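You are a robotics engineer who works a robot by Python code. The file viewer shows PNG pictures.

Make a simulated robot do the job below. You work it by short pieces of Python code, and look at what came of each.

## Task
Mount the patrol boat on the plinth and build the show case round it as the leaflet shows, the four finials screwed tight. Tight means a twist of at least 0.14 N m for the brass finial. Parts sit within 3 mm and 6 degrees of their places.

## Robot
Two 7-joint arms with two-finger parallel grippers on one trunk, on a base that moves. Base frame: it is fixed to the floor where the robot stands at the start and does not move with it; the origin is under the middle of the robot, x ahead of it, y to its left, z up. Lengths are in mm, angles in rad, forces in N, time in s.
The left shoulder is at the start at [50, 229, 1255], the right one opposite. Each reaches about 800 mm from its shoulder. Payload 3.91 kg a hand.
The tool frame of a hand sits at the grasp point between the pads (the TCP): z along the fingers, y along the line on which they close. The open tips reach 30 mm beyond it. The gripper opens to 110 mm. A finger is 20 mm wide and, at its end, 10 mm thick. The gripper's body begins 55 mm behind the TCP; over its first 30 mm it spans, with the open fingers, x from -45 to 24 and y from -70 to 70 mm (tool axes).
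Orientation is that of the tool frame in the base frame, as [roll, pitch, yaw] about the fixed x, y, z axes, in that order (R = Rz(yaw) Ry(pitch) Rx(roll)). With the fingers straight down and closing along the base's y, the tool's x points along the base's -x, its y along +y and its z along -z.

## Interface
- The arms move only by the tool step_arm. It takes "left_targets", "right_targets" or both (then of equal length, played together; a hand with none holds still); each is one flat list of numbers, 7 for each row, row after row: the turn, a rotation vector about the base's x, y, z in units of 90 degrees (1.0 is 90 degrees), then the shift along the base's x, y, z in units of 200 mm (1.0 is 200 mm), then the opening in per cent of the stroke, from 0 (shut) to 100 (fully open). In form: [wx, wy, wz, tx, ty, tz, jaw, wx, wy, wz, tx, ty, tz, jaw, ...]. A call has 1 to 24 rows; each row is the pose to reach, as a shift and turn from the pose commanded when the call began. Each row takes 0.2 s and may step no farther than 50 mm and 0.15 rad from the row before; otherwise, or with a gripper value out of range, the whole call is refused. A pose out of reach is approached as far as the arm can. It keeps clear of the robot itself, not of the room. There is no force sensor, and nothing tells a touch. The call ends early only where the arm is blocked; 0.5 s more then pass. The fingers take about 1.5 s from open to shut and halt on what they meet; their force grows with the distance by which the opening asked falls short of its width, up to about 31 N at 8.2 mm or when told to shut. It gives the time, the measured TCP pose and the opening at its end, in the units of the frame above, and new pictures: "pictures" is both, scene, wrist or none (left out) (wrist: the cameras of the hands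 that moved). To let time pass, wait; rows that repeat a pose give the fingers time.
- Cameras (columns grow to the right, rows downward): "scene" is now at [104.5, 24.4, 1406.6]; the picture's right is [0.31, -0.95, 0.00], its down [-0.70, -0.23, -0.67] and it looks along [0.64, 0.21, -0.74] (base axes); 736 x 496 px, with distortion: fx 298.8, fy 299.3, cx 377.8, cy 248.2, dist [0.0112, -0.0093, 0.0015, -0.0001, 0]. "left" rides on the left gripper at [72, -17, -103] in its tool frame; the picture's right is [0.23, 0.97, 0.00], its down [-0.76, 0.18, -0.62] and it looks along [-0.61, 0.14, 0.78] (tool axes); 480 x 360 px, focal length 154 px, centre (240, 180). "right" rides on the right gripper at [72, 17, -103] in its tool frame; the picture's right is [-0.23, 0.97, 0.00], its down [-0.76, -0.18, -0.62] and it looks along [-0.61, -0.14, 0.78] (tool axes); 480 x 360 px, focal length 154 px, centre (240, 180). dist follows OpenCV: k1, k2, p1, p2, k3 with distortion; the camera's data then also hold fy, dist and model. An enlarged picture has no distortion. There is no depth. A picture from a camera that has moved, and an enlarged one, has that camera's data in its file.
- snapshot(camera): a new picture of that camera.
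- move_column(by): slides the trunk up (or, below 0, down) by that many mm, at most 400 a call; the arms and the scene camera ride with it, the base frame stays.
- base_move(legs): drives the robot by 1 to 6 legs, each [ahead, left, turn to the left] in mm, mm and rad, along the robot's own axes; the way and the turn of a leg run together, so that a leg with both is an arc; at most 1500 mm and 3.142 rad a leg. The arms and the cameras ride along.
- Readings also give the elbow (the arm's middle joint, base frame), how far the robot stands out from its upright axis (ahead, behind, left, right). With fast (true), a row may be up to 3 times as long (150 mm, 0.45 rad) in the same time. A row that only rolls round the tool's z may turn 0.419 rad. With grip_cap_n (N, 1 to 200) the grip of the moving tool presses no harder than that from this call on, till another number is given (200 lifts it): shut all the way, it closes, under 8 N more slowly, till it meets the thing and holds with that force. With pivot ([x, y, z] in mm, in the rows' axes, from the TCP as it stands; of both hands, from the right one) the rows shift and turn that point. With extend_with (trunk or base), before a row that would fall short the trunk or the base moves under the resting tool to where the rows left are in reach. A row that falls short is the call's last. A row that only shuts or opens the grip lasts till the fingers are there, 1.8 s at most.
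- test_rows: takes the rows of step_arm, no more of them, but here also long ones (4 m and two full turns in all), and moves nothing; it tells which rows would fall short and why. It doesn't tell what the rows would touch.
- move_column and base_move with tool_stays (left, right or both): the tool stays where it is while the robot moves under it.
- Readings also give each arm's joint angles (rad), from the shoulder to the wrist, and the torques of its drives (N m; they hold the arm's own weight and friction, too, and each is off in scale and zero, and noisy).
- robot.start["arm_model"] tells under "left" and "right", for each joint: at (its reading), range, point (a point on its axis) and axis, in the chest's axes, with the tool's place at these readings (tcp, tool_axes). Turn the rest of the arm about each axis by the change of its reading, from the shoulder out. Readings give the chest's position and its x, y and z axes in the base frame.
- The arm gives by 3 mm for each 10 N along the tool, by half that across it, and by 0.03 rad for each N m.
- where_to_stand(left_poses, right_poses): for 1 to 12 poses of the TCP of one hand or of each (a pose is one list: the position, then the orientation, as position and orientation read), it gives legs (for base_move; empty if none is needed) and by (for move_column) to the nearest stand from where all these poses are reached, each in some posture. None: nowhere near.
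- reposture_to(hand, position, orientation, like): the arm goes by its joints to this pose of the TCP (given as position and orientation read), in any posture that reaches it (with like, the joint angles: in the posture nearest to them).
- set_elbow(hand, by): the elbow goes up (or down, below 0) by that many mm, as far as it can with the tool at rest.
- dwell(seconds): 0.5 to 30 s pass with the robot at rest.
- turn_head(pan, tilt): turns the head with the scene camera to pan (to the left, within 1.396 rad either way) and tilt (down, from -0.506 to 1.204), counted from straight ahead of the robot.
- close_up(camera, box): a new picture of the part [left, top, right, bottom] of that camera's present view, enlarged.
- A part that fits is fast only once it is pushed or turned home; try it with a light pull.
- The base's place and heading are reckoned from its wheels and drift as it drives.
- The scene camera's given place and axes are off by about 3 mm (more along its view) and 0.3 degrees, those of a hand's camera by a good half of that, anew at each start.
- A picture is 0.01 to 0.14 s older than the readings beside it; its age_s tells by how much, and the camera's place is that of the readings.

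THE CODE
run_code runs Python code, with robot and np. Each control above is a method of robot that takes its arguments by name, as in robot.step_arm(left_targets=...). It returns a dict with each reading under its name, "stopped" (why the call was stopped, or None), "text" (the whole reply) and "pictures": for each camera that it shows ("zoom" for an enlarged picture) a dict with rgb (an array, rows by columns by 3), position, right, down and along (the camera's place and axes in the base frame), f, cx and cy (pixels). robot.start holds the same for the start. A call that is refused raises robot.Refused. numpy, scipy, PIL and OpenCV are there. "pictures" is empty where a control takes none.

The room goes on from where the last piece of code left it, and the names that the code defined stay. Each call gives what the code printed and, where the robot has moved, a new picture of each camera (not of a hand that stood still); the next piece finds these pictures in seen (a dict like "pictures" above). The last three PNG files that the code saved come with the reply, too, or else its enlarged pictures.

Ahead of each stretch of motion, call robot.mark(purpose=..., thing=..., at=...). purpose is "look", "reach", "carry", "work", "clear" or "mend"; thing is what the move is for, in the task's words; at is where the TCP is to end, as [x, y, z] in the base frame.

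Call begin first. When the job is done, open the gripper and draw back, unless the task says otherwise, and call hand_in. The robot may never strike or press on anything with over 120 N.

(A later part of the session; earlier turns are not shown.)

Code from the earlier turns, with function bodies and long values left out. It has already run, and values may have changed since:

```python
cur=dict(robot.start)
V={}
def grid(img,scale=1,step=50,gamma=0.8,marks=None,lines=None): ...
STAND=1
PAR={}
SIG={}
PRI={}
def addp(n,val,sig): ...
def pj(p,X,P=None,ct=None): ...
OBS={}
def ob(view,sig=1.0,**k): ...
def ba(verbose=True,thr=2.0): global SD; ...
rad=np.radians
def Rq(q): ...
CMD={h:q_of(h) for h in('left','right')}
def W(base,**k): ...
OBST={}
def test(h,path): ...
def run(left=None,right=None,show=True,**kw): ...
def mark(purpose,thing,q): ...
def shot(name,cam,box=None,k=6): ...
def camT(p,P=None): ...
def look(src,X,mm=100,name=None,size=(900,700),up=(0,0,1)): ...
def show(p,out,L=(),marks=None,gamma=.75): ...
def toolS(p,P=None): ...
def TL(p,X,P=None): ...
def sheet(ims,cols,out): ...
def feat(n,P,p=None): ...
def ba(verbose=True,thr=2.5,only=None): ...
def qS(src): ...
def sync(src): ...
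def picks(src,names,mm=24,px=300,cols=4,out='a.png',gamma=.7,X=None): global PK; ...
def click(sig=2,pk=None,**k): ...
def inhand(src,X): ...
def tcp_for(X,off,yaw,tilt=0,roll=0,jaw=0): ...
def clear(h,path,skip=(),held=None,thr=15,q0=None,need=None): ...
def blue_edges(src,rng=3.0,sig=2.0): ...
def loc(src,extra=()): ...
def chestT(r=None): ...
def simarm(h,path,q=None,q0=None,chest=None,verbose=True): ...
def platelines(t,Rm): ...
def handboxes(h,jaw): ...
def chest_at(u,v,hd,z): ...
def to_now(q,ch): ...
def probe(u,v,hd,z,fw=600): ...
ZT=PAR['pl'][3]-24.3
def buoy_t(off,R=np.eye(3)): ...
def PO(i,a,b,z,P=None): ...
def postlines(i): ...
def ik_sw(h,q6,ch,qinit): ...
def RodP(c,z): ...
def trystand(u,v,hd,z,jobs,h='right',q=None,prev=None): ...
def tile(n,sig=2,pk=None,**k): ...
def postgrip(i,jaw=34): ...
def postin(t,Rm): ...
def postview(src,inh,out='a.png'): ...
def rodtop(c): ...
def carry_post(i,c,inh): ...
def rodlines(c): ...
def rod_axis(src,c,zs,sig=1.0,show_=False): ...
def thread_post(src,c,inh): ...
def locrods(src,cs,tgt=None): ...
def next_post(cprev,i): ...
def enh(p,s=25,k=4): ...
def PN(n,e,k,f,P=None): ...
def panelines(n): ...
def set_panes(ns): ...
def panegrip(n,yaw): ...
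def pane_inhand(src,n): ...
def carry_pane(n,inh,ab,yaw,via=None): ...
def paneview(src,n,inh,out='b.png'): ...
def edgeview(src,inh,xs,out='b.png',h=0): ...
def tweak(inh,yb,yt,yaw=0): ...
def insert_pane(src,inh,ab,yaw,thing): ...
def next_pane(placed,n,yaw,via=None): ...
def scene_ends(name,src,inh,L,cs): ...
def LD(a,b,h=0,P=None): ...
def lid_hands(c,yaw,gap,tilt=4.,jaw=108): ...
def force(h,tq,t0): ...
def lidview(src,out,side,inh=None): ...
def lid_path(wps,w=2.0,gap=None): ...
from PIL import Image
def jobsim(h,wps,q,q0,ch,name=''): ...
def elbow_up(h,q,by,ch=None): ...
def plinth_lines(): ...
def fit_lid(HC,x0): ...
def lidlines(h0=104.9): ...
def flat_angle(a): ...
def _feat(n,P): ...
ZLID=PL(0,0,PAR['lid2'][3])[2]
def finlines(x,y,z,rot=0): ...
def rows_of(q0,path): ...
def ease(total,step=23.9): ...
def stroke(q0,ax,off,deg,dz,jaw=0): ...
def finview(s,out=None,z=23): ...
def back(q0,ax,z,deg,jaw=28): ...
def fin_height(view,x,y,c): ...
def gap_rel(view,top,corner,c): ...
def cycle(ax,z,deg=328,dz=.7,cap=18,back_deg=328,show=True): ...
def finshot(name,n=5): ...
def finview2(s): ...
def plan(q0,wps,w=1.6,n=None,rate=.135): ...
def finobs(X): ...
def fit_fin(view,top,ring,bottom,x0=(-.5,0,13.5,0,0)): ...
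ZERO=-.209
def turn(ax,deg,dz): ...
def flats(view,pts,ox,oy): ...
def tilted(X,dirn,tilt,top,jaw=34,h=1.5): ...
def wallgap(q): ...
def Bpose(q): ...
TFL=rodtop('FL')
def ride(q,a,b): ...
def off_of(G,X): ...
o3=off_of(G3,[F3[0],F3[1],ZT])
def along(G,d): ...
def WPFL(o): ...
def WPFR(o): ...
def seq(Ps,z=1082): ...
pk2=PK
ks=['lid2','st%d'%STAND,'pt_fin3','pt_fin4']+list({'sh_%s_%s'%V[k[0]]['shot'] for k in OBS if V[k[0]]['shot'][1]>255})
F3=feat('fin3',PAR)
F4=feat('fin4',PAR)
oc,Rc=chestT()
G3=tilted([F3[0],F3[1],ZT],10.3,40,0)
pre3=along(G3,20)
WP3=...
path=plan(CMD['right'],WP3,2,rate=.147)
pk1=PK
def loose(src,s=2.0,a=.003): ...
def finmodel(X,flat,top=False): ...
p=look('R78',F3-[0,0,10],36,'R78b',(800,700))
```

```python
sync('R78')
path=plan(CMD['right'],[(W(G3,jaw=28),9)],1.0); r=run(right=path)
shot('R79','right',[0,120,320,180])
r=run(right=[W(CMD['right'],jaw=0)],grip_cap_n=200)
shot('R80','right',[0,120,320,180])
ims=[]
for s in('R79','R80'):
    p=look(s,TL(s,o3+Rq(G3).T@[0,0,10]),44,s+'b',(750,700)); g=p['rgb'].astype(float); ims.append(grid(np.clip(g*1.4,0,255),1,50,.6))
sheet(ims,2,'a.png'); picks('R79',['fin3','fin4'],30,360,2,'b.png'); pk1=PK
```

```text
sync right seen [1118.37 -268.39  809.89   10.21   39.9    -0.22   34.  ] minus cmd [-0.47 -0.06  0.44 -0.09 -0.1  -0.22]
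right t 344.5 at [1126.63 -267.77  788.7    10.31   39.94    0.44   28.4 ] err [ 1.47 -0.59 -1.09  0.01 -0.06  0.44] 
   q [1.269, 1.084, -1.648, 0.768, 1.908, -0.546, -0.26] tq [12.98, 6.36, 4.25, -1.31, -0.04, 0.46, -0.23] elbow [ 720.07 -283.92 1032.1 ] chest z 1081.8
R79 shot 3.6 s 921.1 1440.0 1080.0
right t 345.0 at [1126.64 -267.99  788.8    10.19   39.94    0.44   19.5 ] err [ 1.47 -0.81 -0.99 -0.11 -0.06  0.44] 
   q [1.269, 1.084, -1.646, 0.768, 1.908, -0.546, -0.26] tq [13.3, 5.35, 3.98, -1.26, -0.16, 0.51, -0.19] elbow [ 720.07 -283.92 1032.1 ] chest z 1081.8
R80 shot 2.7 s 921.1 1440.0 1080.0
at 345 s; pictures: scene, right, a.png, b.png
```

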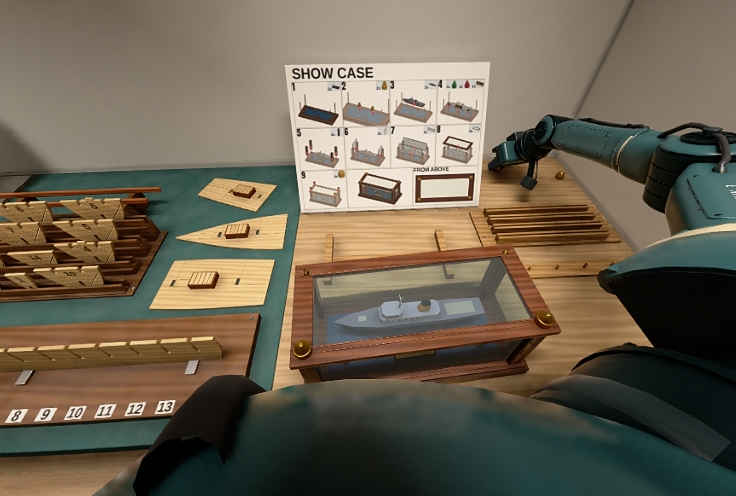

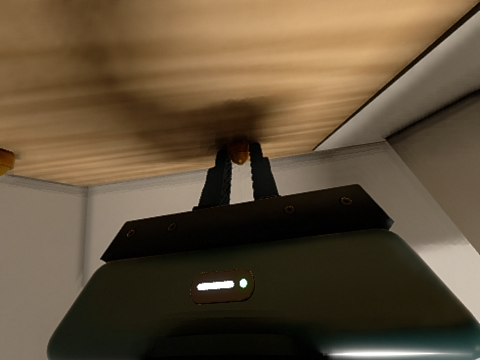

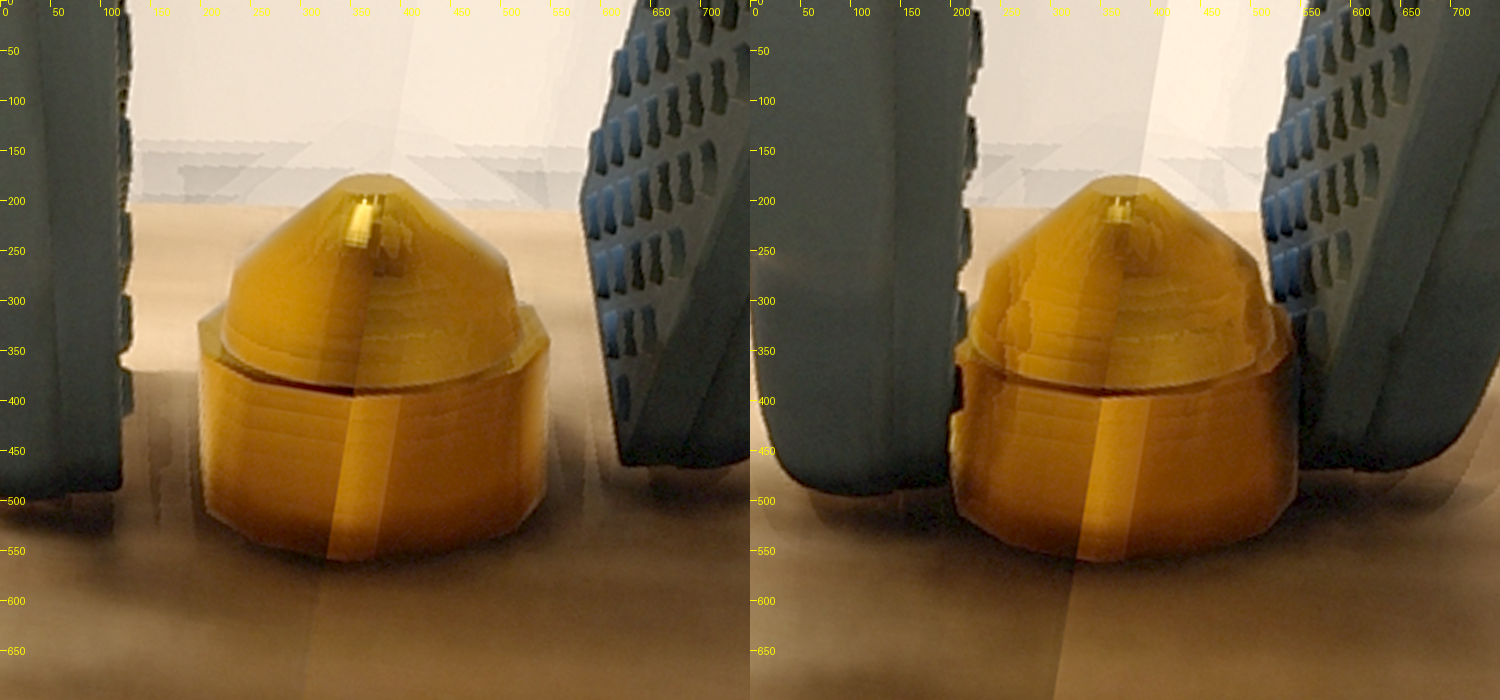

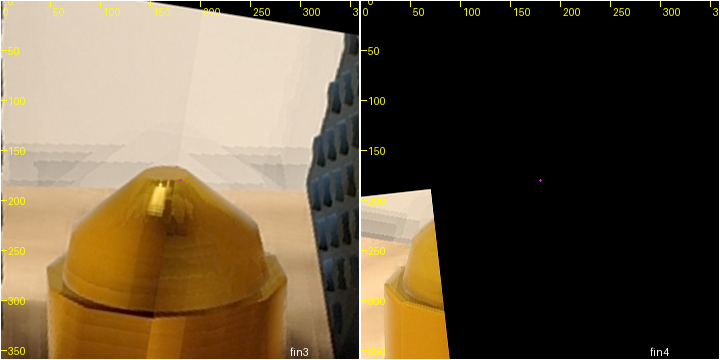

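```python
loose('R79'); click(2,pk1,fin3=(167,173)); 
V['R80'].update({}); finview('R80')
p=shot('R80','right',[0,120,320,240]); loose('R80'); picks('R80',['fin3','fin4'],30,360,2,'b.png'); pk2=PK
loc('R79'); print(qS('R79'),(qS('R79')-CMD['right'])[:6])
ims=[]
for X,fl in((F3,10.3),(F4,18.9)):
    p=look('R79',X-[0,0,10],36,'tmp',(750,700)); ims.append(grid(np.clip(p['rgb']*1.4,0,255),1,50,.6,lines=[pj(p,l) for l in finmodel([X[0],X[1],ZT],fl)]))
sheet(ims,2,'a.png')
```

```text
R80 shot 4.4 s 921.1 1440.0 1080.0
shot corr [ 0.33 -0.99 -0.53] [-0.17  0.11 -0.31] sd [1.7  0.98 0.74]
[1126.51 -267.26  788.37   10.5    39.93    0.23   28.  ] [ 1.34 -0.08 -1.42  0.2  -0.07  0.23]
at 345 s; pictures: b.png, a.png
```

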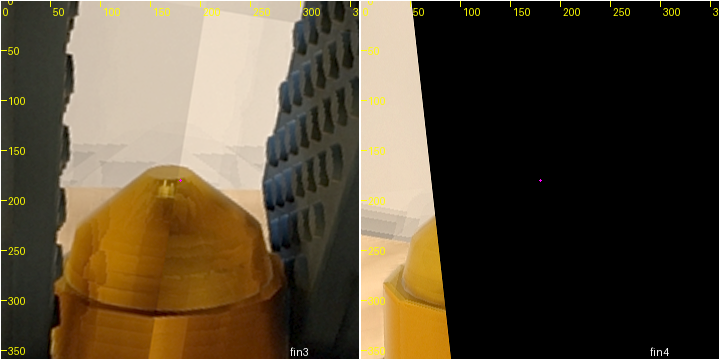

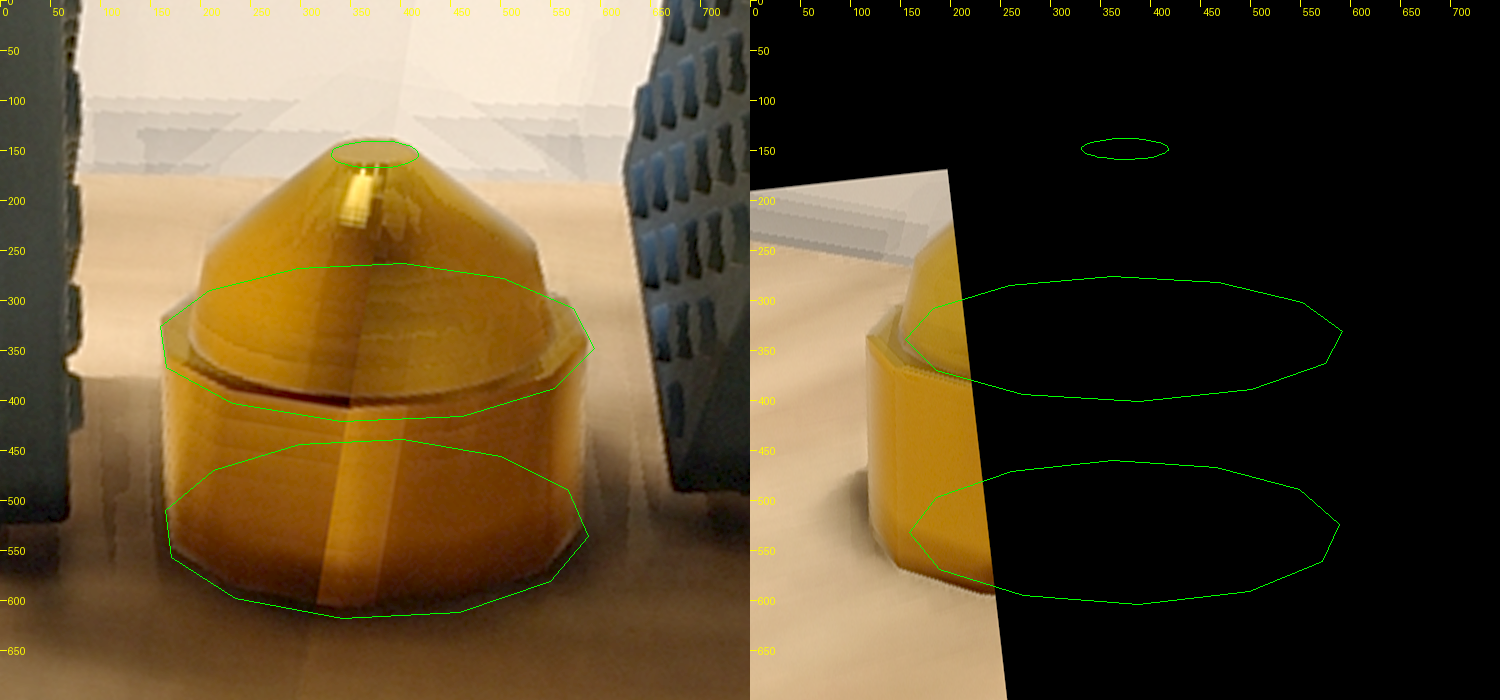

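```python
V['R79_f4']=V['tmp']; ob('R79_f4',4,fin4=(336,146)); loc('R79'); print(qS('R79'),(qS('R79')-CMD['right'])[:6])
j=CMD['right'][6]; sync('R79'); CMD['right'][6]=0
o3=inhand('R79',[F3[0],F3[1],ZT]); up3=toolS('R79')[1].T@[0,0,1]; print('foot in hand',o3,'axis',up3)
tl=np.degrees(np.arctan2(-up3[0],-up3[2])); print(tl)
G=CMD['right'].copy(); YP=160
hov=tcp_for(TFL+[0,0,9],o3,YP,40,0,0)
wp=[(W(along(G,25),jaw=0),22),np.array([1040,-292,868,22,26,0,0.]),np.array([928,-255,935,52,6,0,0.]),np.array([845,-60,972,100,8,0,0.]),W(hov,d=[22,-45,26],yaw=YP-12,tilt=33),(hov,22)]
path=plan(G,wp,2,rate=.147); 
OBST.pop('fin3'); clear('right',path,held=([-8,-11,10],[22,11,40]),skip=('rodFL',),thr=30); simarm('right',path); test('right',path[:24]); print(hov)
```

```text
shot corr [-1.39 -1.81 -0.06] [ 1.77  0.46 -1.55] sd [0.3  0.55 0.41]
[1124.62 -267.39  788.91   10.34   39.98    0.36   28.  ] [-0.54 -0.2  -0.87  0.04 -0.02  0.36]
sync right seen [1124.62 -267.39  788.91   10.34   39.98    0.36   28.  ] minus cmd [-0.54 -0.2  -0.87  0.04 -0.02  0.36]
foot in hand [ 9.3 -0.1 31.4] axis [-0.64  0.   -0.77]
39.976204530184575
clearance right 25 rows {('rack', 'cam'): (25.7, 0.25), ('lid', 'held'): (2.3, 25.0), ('gF', 'held'): (11.0, 25.0), ('PFL', 'held'): (10.2, 25.0), ('lid', 'f1'): (17.7, 25.0), ('lid', 'f2'): (17.7, 25.0), ('gL', 'held'): (13.8, 25.0), ('PFL', 'f1'): (25.6, 25.0), ('PFL', 'f2'): (25.6, 25.0), ('gF', 'f1'): (26.3, 25.0), ('gF', 'f2'): (26.8, 25.0), ('gL', 'f1'): (26.9, 25.0), ('gL', 'f2'): (27.1, 25.0)}
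sim right end q [ 1.51  0.64 -1.47  1.72  2.21 -1.47 -1.34] swivel 86 elbow end [ 783.64 -154.04 1068.63] min v -365.0 min z 1036.0 miss 0.0
test: every row is in reach
[721.55 183.03 943.12 160.    40.     0.     0.  ]
at 345 s; pictures: scene
```

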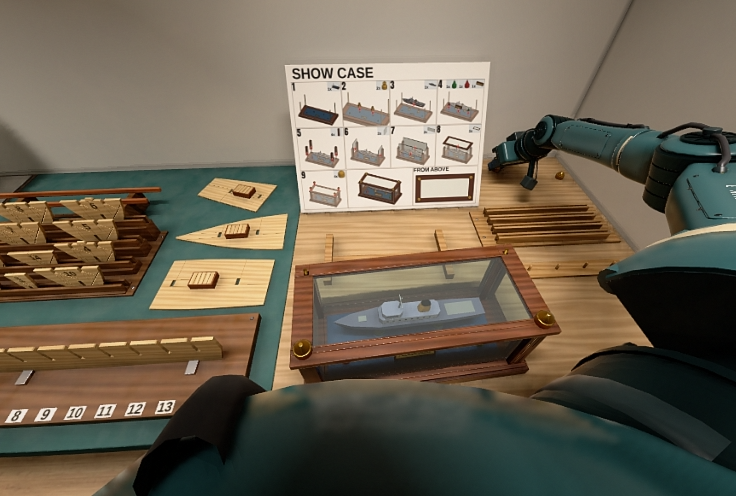

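```python
mark('carry','finial',W(hov,dz=-15.5))
r=run(right=path)
shot('R81','right',[0,60,480,240]); shot('S17','scene',[275,225,350,300])
picks('R81',['rodFL','EoFL','rodFR','EoFR','cornFL','cornFR','EoNL','EiFL'],24,300,4,'a.png'); pk1=PK
p=look('R81',TFL+[0,0,10],56,'R81b',(750,750)); p2=look('S17',TFL+[0,0,10],56,'S17b',(750,750))
def heldmodel(src,o,up,flat_in_hand=0):
    ot,R=toolS(src); z=np.array(up); y=np.array([0,1.,0]); x=np.cross(y,z); x/=np.linalg.norm(x); M=np.stack([x,np.cross(z,x),z],1)
    return [(np.array(o)+l@M.T)@R.T+ot for l in finmodel([0,0,0],flat_in_hand)]
Lh=heldmodel('R81',o3,up3)
sheet([grid(p_['rgb'],1,50,.6,lines=[pj(p_,l) for l in Lh],marks=pj(p_,TFL)) for p_ in(p,p2)],2,'b.png')
```

```text
right t 350.8 at [721.24 183.73 944.5  159.85  40.05   0.03  19.6 ] err [-0.31  0.69  1.38 -0.15  0.05  0.03] 
   q [1.454, 0.627, -1.396, 1.719, 2.171, -1.51, -1.311] tq [15.8, 1.49, 5.23, 0.33, 0.68, 0.09, -0.2] elbow [ 781.18 -154.52 1057.5 ] chest z 1082.9
R81 shot 16.0 s 921.1 1440.0 1080.0
S17 shot 3.2 s 1792.8000000000002 2358.0 1638.0
at 351 s; pictures: scene, right, a.png, b.png
```

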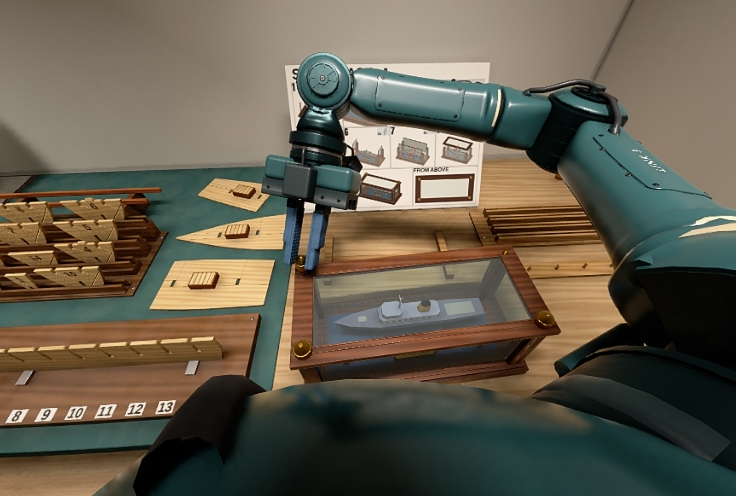

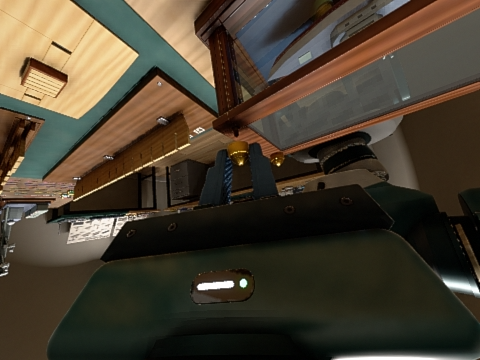

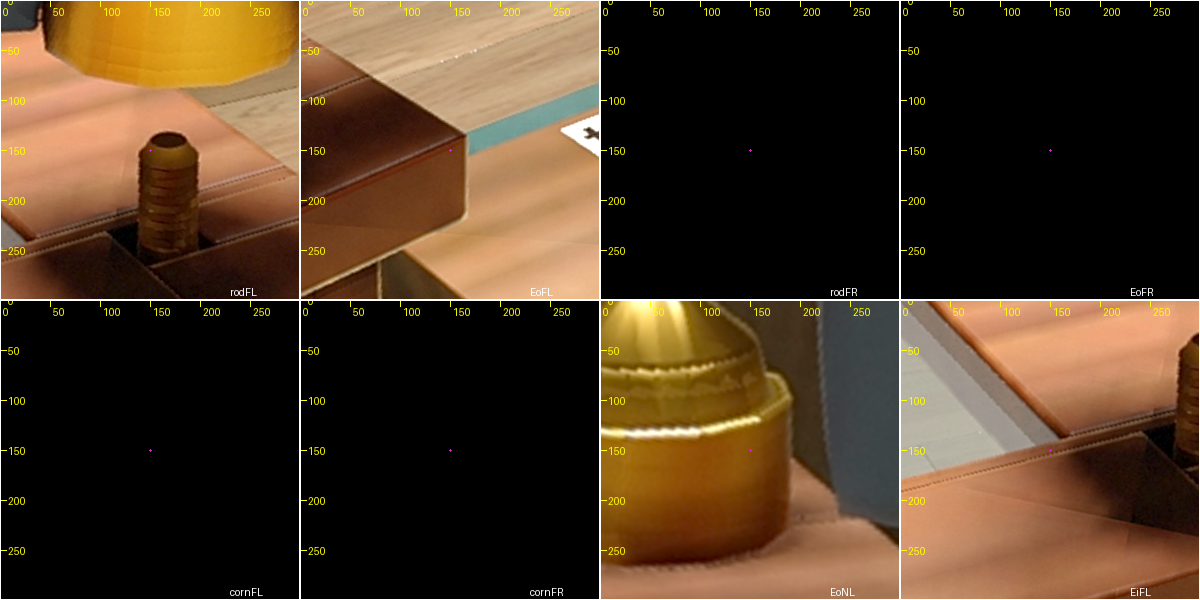

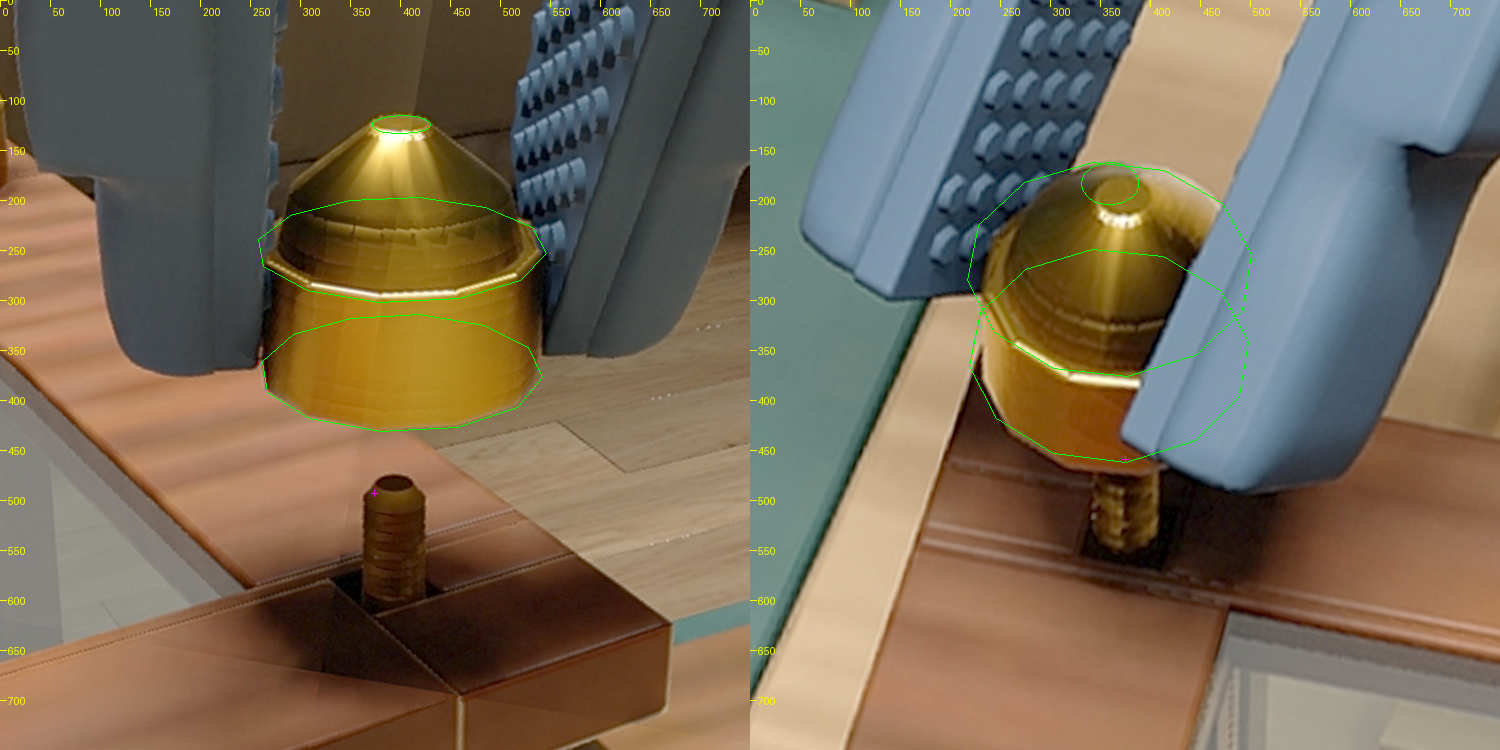

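```python
def two_view(obs,T):
    A=[];b=[]
    for v,dx in obs:
        p=V[v]; o,R=camT(p); A.append(R[:2,0]); b.append(dx*np.linalg.norm(T-o)/p['f'])
    print(np.round(A,2),np.round(b,2)); return np.linalg.solve(A,b)
print('offset',two_view([('R81b',402-394.5),('S17b',372.5-376)],TFL))
loose('R81',1.2,.002); click(2,pk1,rodFL=(169,140),EoFL=(467,134),EiFL=(1064,441))
shot_=V['R81']; p=look('R81',rodtop('NL')+[0,0,9.5],30,'R81n',(400,400)); 
loc('R81'); print(qS('R81'),(qS('R81')-CMD['right'])[:6],TL('R81',o3)-TFL)
show('R81n','a.png',gamma=.6)
```

```text
[[ 0.45  0.89]
 [ 0.3  -0.95]] [ 0.58 -0.27]
offset [0.45 0.42]
shot corr [-0.1  -1.27 -1.01] [-0.85 -0.24 -0.03] sd [0.7  0.32 0.48]
[722.13 183.43 943.63 159.86  40.12   0.06   0.  ] [ 0.57  0.4   0.51 -0.14  0.12  0.06] [0.52 0.42 9.54]
at 351 s; pictures: a.png
```

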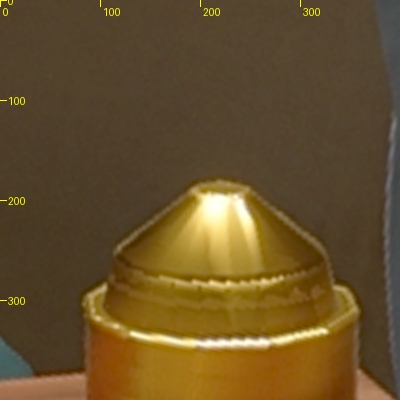

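```python
sync('R81')
qa=tcp_for(TFL+[0,0,4],o3,YP,40,0,0); qb=tcp_for(TFL+[0,0,-6.3],o3,YP,40,0,0)
path=plan(CMD['right'],[(qa,5),(qb,4)],1.0); print(path[:,:3]-CMD['right'][:3])
r=run(right=path)
shot('R82','right',[160,60,320,180]); shot('S18','scene',[275,225,350,300])
ims=[]
for s in('R82','S18'):
    p=look(s,TFL+[0,0,0],56,s+'b',(750,750)); ims.append(grid(p['rgb'],1,50,.6,lines=[pj(p,l) for l in heldmodel('R82',o3,up3)],marks=pj(p,np.array([TFL,feat('EoFL',PAR)]))))
sheet(ims,2,'b.png')
```

```text
sync right seen [722.13 183.43 943.63 159.86  40.12   0.06   0.  ] minus cmd [ 0.57  0.4   0.51 -0.14  0.12  0.06]
[[ -0.23  -0.16  -2.18]
 [ -0.56  -0.39  -6.53]
 [ -0.57  -0.4  -10.31]
 [ -0.57  -0.4  -14.05]
 [ -0.57  -0.4  -15.81]]
right t 352.1 at [722.28 183.36 928.   159.73  40.05   0.03  19.6 ] err [ 0.73  0.33  0.18 -0.27  0.05  0.03] 
   q [1.424, 0.63, -1.407, 1.717, 2.145, -1.494, -1.33] tq [13.51, 1.79, 4.92, 0.62, -0.06, 0.17, -0.21] elbow [ 781.89 -155.61 1046.3 ] chest z 1082.9
R82 shot 4.5 s 921.1 1440.0 1080.0
S18 shot 4.4 s 1792.8000000000002 2358.0 1638.0
at 352 s; pictures: scene, right, b.png
```

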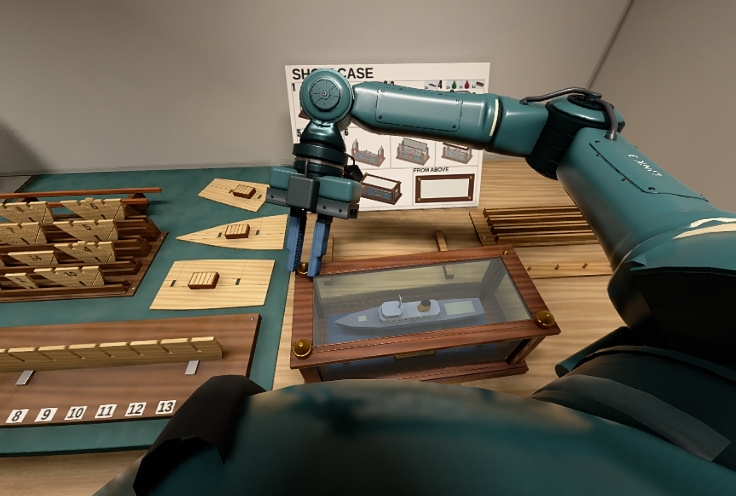

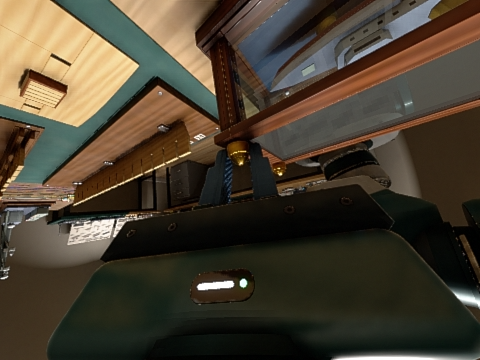

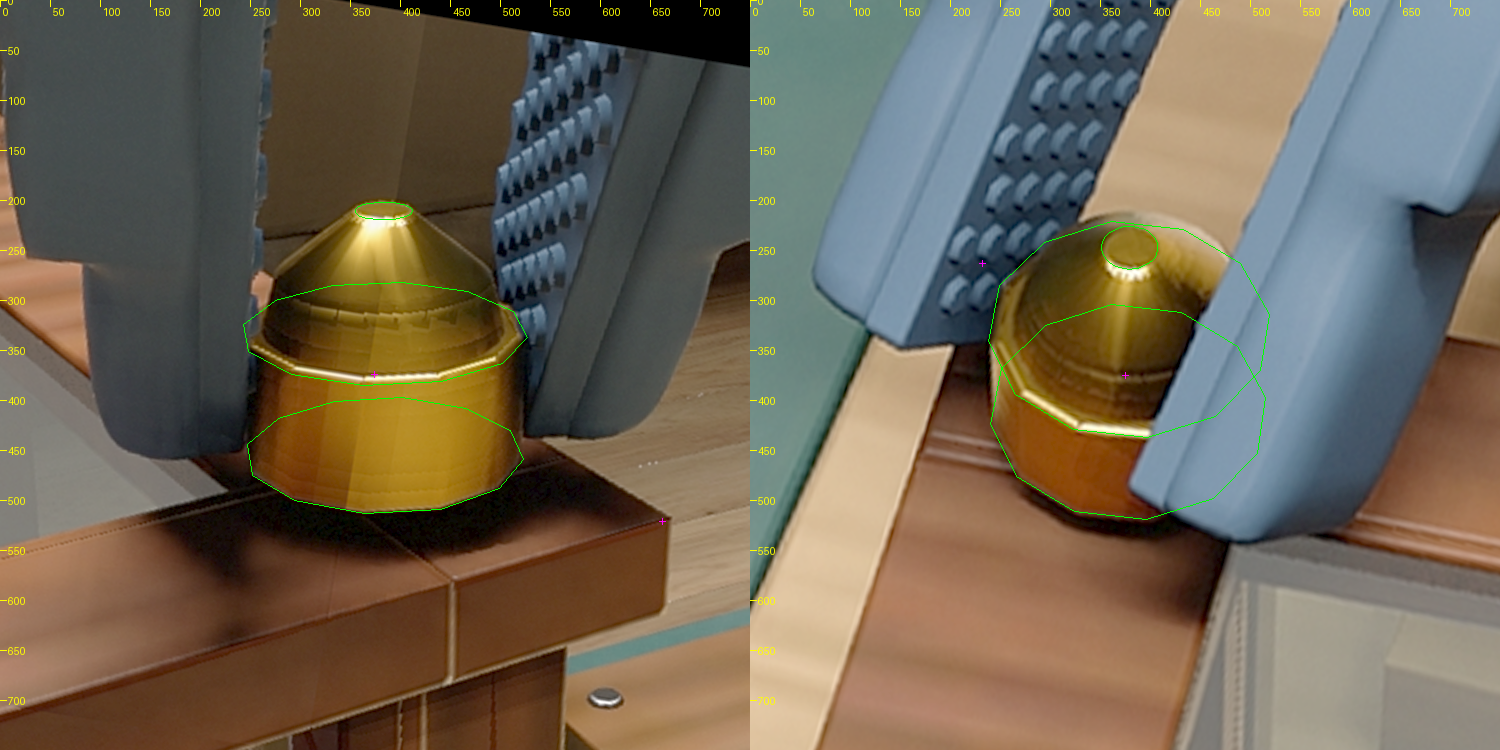

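```python
def upright(q0,ax,z,yaw_end,jaw=29):
    """from the tilted grip to the upright one, the tips staying over the lid"""
    out=[W(q0,jaw=jaw)]; t0=q0[4]; low0=q0[2]-(30*np.cos(rad(t0))+10*np.sin(rad(t0))); fs=[.12,.31,.5,.69,.87,1.]
    for f in fs:
        t=t0*(1-f); y=q0[3]+16*f; q=np.array([0,0,0,y,t,0,jaw]); R=Rq(q); d=np.array([np.cos(rad(y)),np.sin(rad(y))])
        lead0=(np.array(ax[:2])-q0[:2])@[np.cos(rad(q0[3])),np.sin(rad(q0[3]))]
        q[:2]=np.array(ax[:2])-d*lead0*(1-f); low=low0+(z-30-low0)*f+2.5*np.sin(np.pi*f); q[2]=low+30*np.cos(rad(t))+10*np.sin(rad(t)); out.append(q)
    q1=out[-1]
    for f in ease(yaw_end-q1[3]): out.append(W(q1,yaw=q1[3]+(yaw_end-q1[3])*f))
    return np.array(out)
ax=TFL+[-.3,-.2,0]
path=upright(CMD['right'],ax,930.0,273); print(path); simarm('right',path); test('right',path)
mark('work','finial',path[-1])
r=run(right=path)
shot('R83','right',[80,0,400,240])
picks('R83',['EoFL','EoNL','EiFL','cornFL','cornNL','rodFR'],24,260,6,'a.png'); pk1=PK
blue_edges('R83'); finview('R83','b.png')
```

```text
[[721.55 183.03 927.82 160.    40.     0.    29.  ]
 [720.12 183.77 929.8  161.92  35.2    0.    29.  ]
 [717.86 185.02 932.19 164.96  27.6    0.    29.  ]
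 [715.51 186.02 933.32 168.    20.     0.    29.  ]
 [713.08 186.76 933.02 171.04  12.4    0.    29.  ]
 [710.73 187.22 931.57 173.92   5.2    0.    29.  ]
 [709.02 187.4  930.   176.     0.     0.    29.  ]
 [709.02 187.4  930.   188.65   0.     0.    29.  ]
 [709.02 187.4  930.   212.55   0.     0.    29.  ]
 [709.02 187.4  930.   236.45   0.     0.    29.  ]
 [709.02 187.4  930.   260.35   0.     0.    29.  ]
 [709.02 187.4  930.   273.     0.     0.    29.  ]]
sim right end q [ 1.63  0.47 -1.51  1.99  1.66 -1.63 -2.85] swivel 90 elbow end [ 789.86 -101.55 1101.33] min v -153.0 min z 1048.0 miss 0.0
test: every row is in reach
right t 355.2 at [709.37 186.62 929.5  273.06   0.06  -0.03  29.5 ] err [ 0.35 -0.77 -0.5   0.06  0.06 -0.03] 
   q [1.634, 0.469, -1.529, 1.991, 1.653, -1.613, -2.864] tq [13.79, 1.87, 5.14, -0.69, -0.26, 0.06, -0.18] elbow [ 786.5  -106.14 1105.2 ] chest z 1086.7
R83 shot 16.8 s 921.1 1440.0 1080.0
R83 blue edges {'L': 14}
at 355 s; pictures: scene, right, a.png, b.png
```

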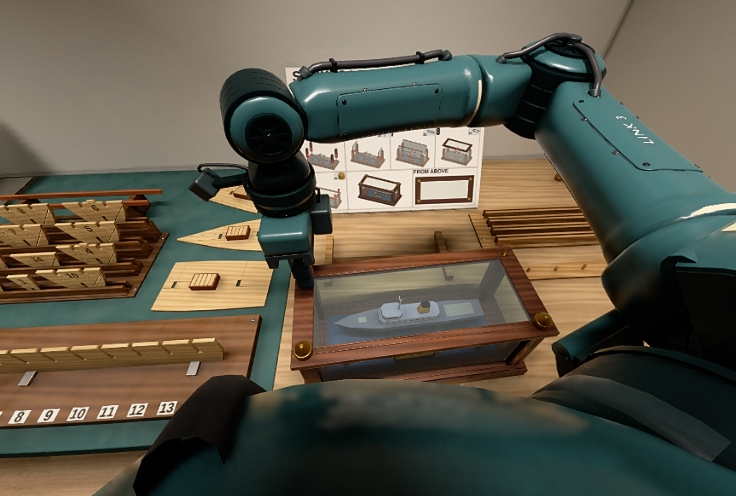

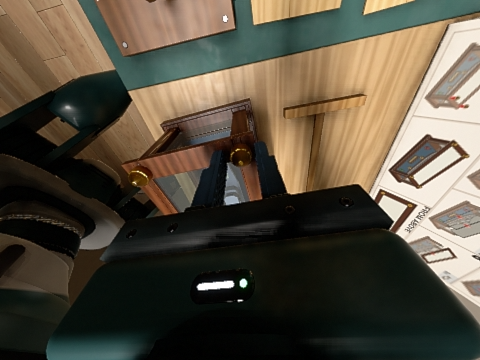

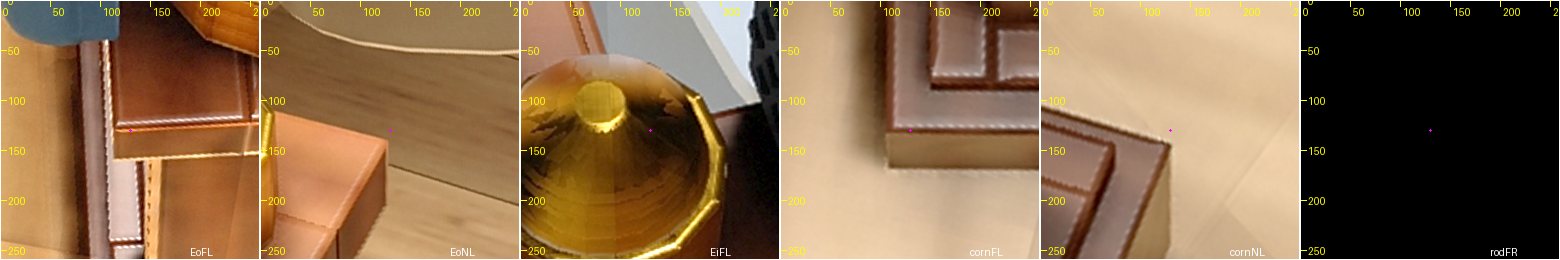

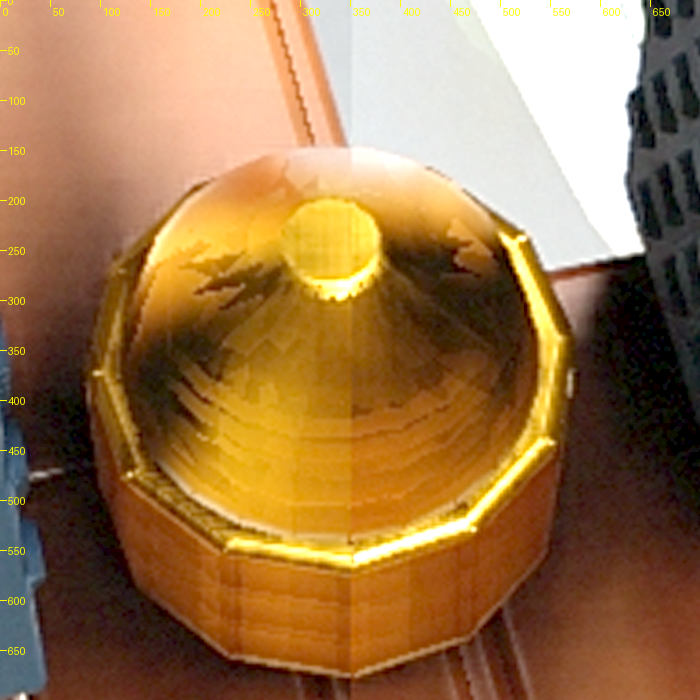

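```python
loose('R83',1.2,.003); click(2,pk1,EoFL=(113,129),EoNL=(388,140)); click(3.5,pk1,cornFL=(884,131),cornNL=(1170,144)); loc('R83'); print(qS('R83'),(qS('R83')-CMD['right'])[:6])
X=fin_height('R83f',331,240,'FL'); print('hand - finial',qS('R83')[:2]-X[:2])
```

```text
shot corr [-1.07 -0.83 -0.74] [-0.97  2.68  1.65] sd [0.39 0.31 0.36]
[708.71 186.74 929.34 273.37  -0.    -0.29  29.  ] [-0.31 -0.66 -0.66  0.37 -0.   -0.29]
finial top [709.56 187.56 916.64] side miss [ 0.25 -0.04] gap to lid 3.1
hand - finial [-0.86 -0.82]
at 355 s; pictures: none, as the robot has not moved
```

```python
ax=np.array([709.7,188.2,0])
r=turn(ax,330,1.3)
if not r['stopped']: r=run(right=back(CMD['right'],ax,929.4,330),show=False)
if not r['stopped']: r=turn(ax,330,.7)
shot('R84','right',[80,0,400,240])
picks('R84',['EoFL','EoNL','EiFL','cornFL','cornNL','rball'],24,260,6,'a.png'); pk1=PK
blue_edges('R84'); finview('R84','b.png')
```

```text
t 359.3 yaw -57 err [ 2.  -1.3  0.3 -0.1  0.3 -0.3] w 19.8 q7 2.878 twist 0.03 None
t 367.7 yaw -57 err [ 1.1 -0.7  0.5 -0.1 -0.1 -0.2] w 19.8 q7 2.876 twist 0.03 None
R84 shot 14.2 s 921.1 1440.0 1080.0
R84 blue edges {'L': 18}
at 368 s; pictures: scene, right, a.png, b.png
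```

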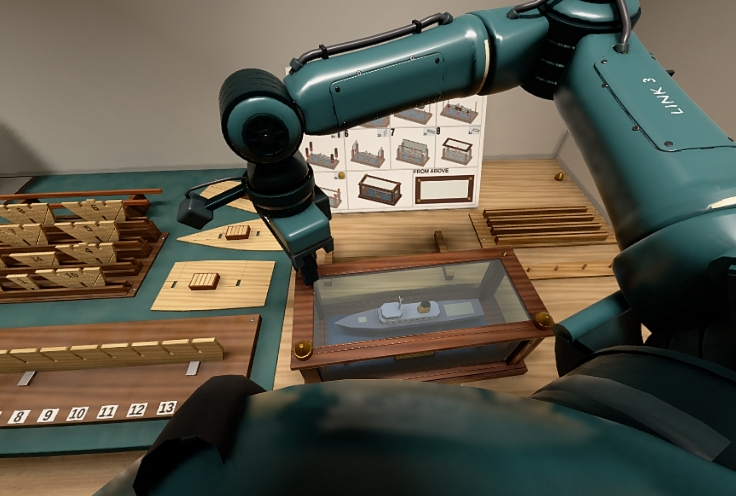

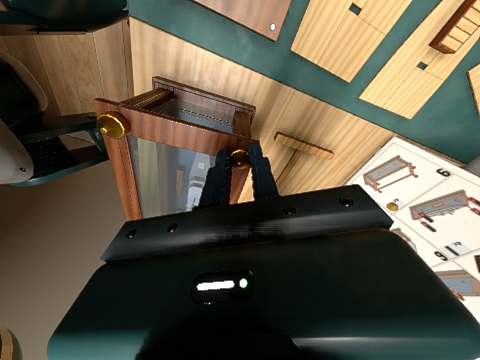

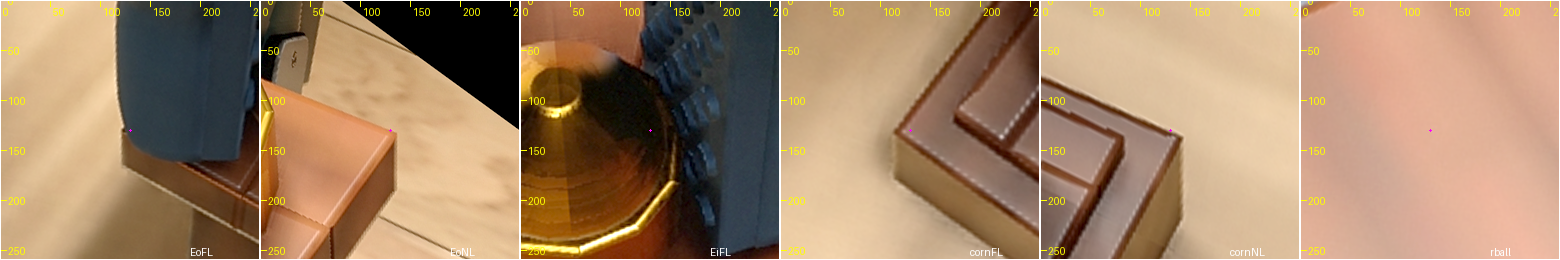

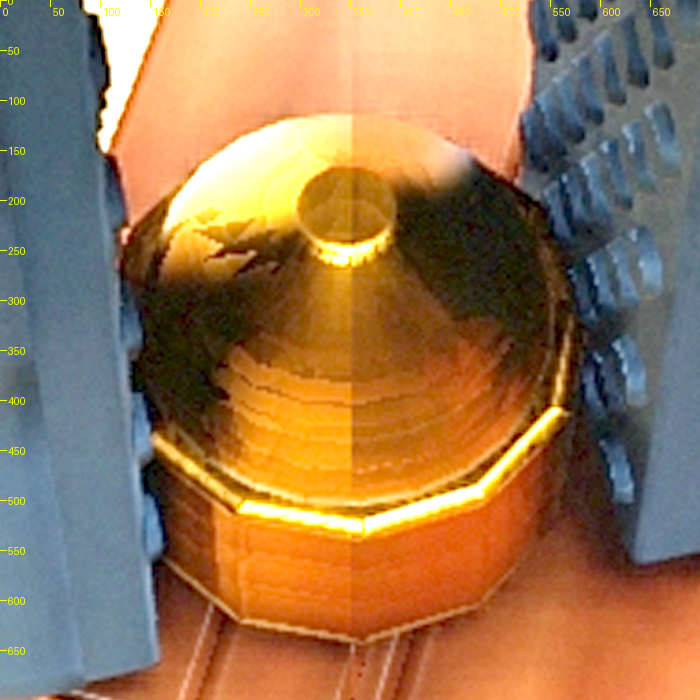

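```python
loose('R84',1.2,.003); click(2,pk1,EoNL=(396,133)); click(3,pk1,EoFL=(121,128)); click(3.5,pk1,cornFL=(894,132),cornNL=(1183,137)); loc('R84'); print(qS('R84'),(qS('R84')-CMD['right'])[:6])
X=fin_height('R84f',347,205,'FL'); print('hand - finial',qS('R84')[:2]-X[:2])
```

```text
shot corr [-0.24 -0.81 -0.99] [-1.82 -0.05  1.45] sd [0.44 0.38 0.32]
[708.96 188.29 928.28 -56.97  -0.09  -0.23   0.  ] [-0.74  0.09 -0.42  0.03 -0.09 -0.23]
finial top [709.28 187.58 915.46] side miss [-0.04 -0.01] gap to lid 1.92
hand - finial [-0.32  0.71]
at 368 s; pictures: none, as the robot has not moved
```

```python
ax=np.array([709.8,187.9,0])
for z,b,d in((929.0,330,330),(928.6,330,330),(928.2,306,290)):
    if cur['right_joint torques'][6]-ZERO>.1: break
    r=run(right=back(CMD['right'],ax,z,b),show=False)
    if r['stopped']: break
    r=turn(ax,d,.5)
    if r['stopped']: break
finshot('R85'); sheet([finview2('R84'),finview2('R85')],2,'b.png')
```

```text
t 375.5 yaw -57 err [ 1.   0.5 -0.8 -0.3 -0.1 -0.1] w 19.4 q7 2.88 twist 0.04 None
t 383.3 yaw -57 err [ 0.9  0.3 -0.4 -0.   0.1 -0.1] w 19.3 q7 2.875 twist 0.03 None
t 390.5 yaw -41 err [ 1.6 -0.1  0.3  0.2 -0.3 -0.1] w 19.4 q7 2.594 twist 0.09 None
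R85 shot 1.2 s 921.1 1440.0 1080.0
at 391 s; pictures: scene, right, b.png
```

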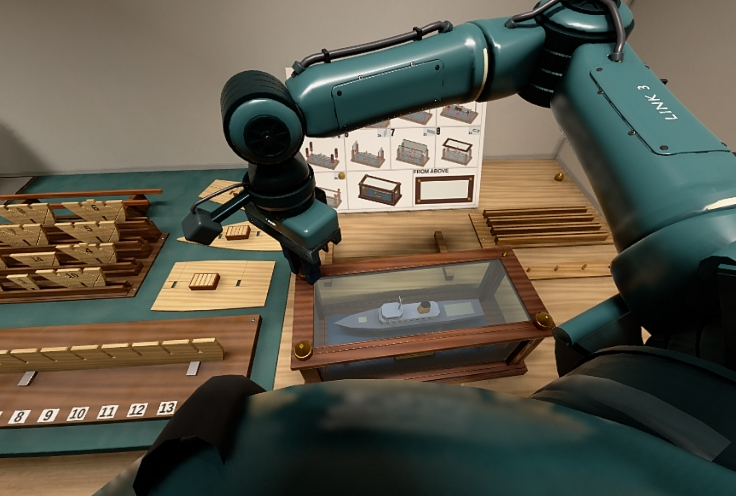

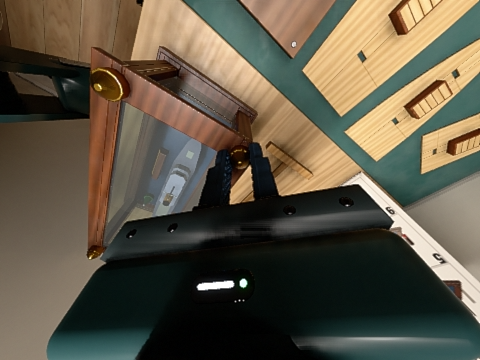

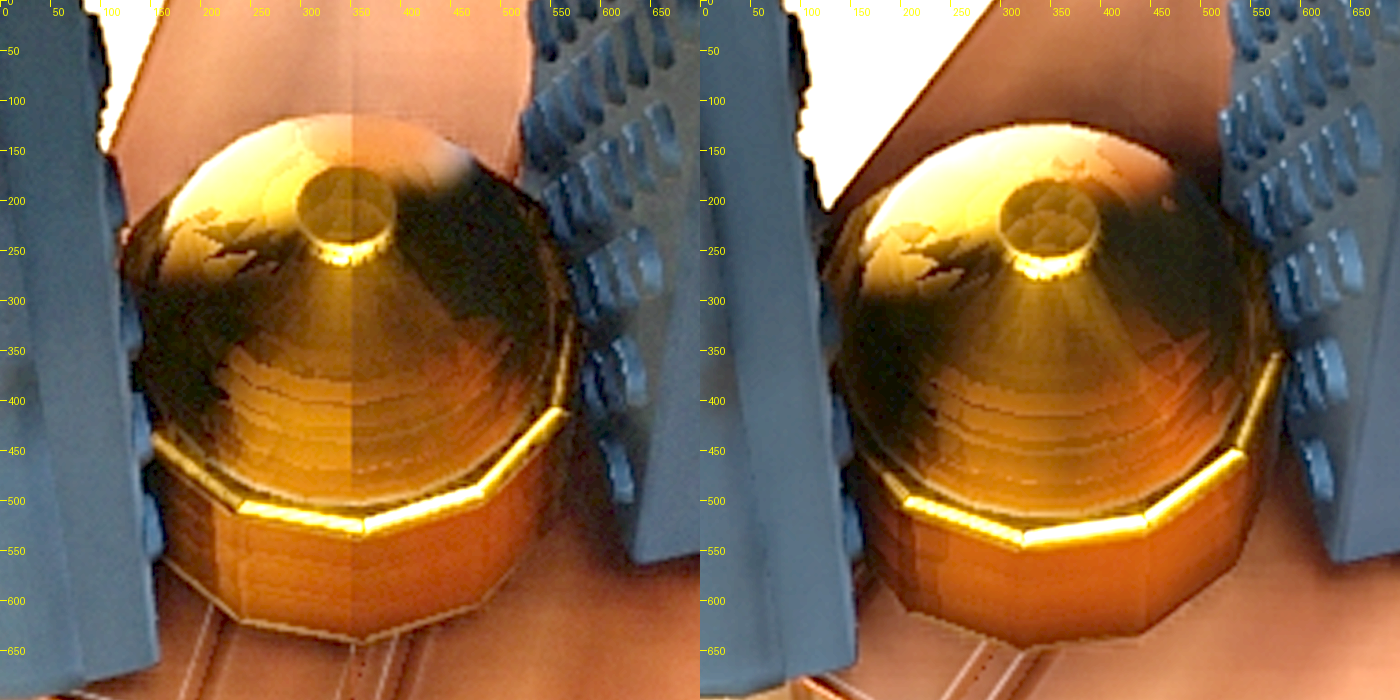

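```python
q0=CMD['right'].copy(); r=run(right=[W(q0,yaw=q0[3]-9)]); print('twist',cur['right_joint torques'][6]-ZERO)
finshot('R86'); sheet([finview2('R85'),finview2('R86')],2,'b.png')
```

```text
right t 391.1 at [711.94 187.21 928.   -49.52  -0.29  -0.26  19.4 ] err [ 2.14 -0.69  0.3   0.48 -0.29 -0.26] 
   q [1.789, 0.464, -1.7, 1.984, 1.742, -1.463, 2.744] tq [14.3, 2.57, 5.02, -1.32, -0.29, 0.07, -0.02] elbow [ 785.33 -103.18 1144.4 ] chest z 1086.0
twist 0.189
R86 shot 1.3 s 921.1 1440.0 1080.0
at 391 s; pictures: scene, right, b.png
```

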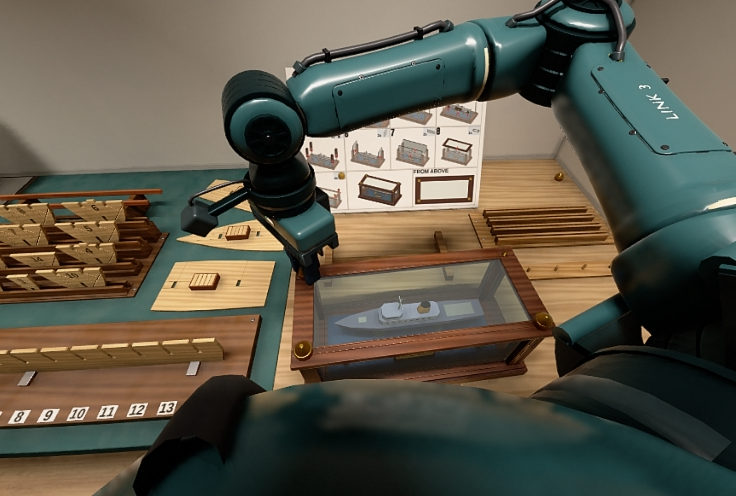

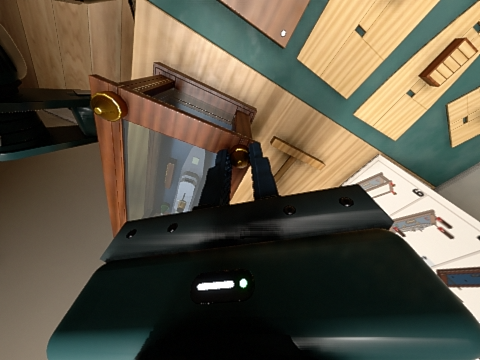

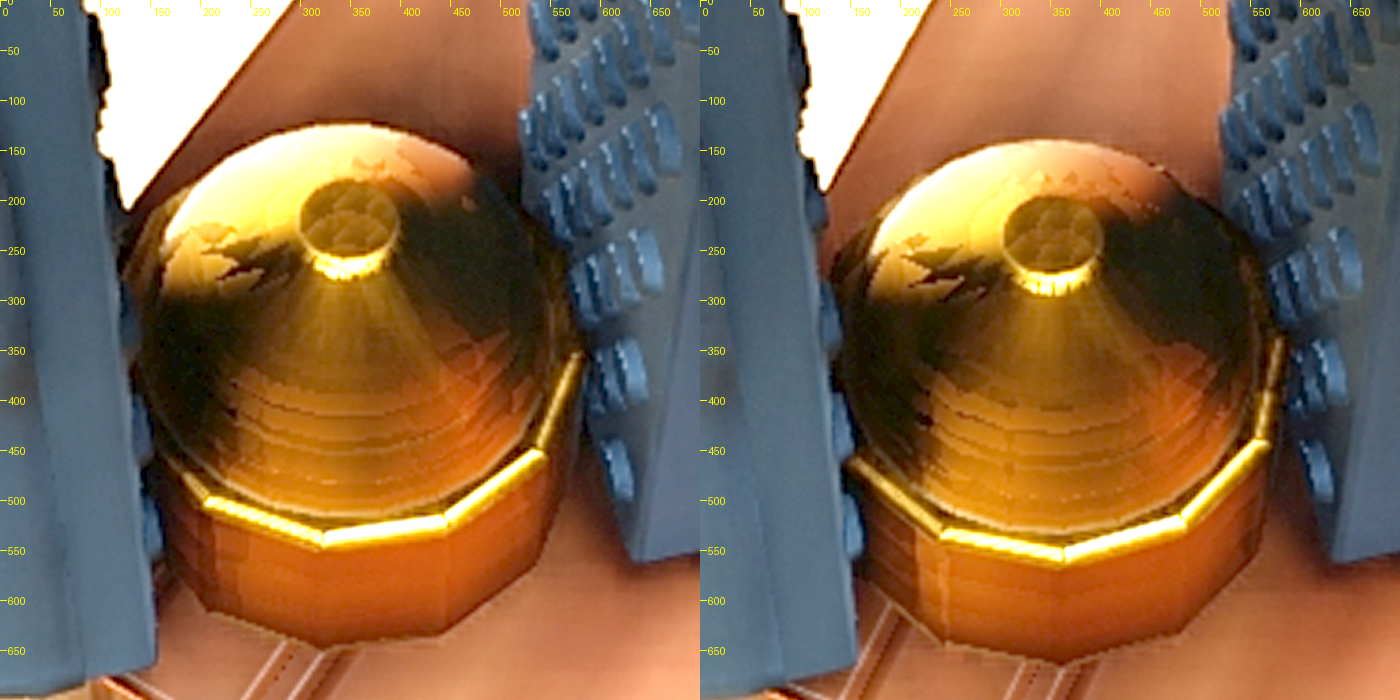

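```python
OBST['fin3']=finobs([*TFL[:2],ZLID]); OBST.pop('rodFL',None)
G4=tilted([F4[0],F4[1],ZT],-41.1,41,0,jaw=30); pre4=along(G4,20)
q0=W(CMD['right'],jaw=31)
wp=[(W(q0,dz=26),20),np.array([735,135,972,-45,0,0,30.]),np.array([850,-80,968,-38,0,0,30.]),np.array([925,-268,925,-36,8,0,30.]),np.array([1015,-352,865,-40,28,0,30.]),(along(G4,45),30),(pre4,14)]
path=plan(q0,wp,1.8,rate=.147); print(len(path)); clear('right',path,skip=('fin4','lid','PFL','gL','gF'),thr=32,q0=q0); simarm('right',path)
print(robot.test_rows(right_targets=rows_of(CMD['right'],list(path[1::2])+[G4]))['text'])
Image.new('RGB',(8,8)).save('a.png')
```

```text
23
clearance right 23 rows {('fin3', 'f1'): (5.6, 0.5), ('fin3', 'f2'): (4.4, 0.25), ('fin3', 'f1b'): (15.2, 0.25), ('fin3', 'f2b'): (14.4, 0.25), ('wall', 'f2'): (20.2, 22.75), ('wall', 'f2b'): (24.3, 23.0), ('wall', 'body'): (26.5, 22.5)}
sim right end q [ 1.44  1.19 -1.93  0.85  1.17 -0.72  1.14] swivel 115 elbow end [ 704.73 -308.13 1061.62] min v -368.0 min z 1062.0 miss 0.0
every row is in reach
at 391 s; pictures: scene, a.png
```

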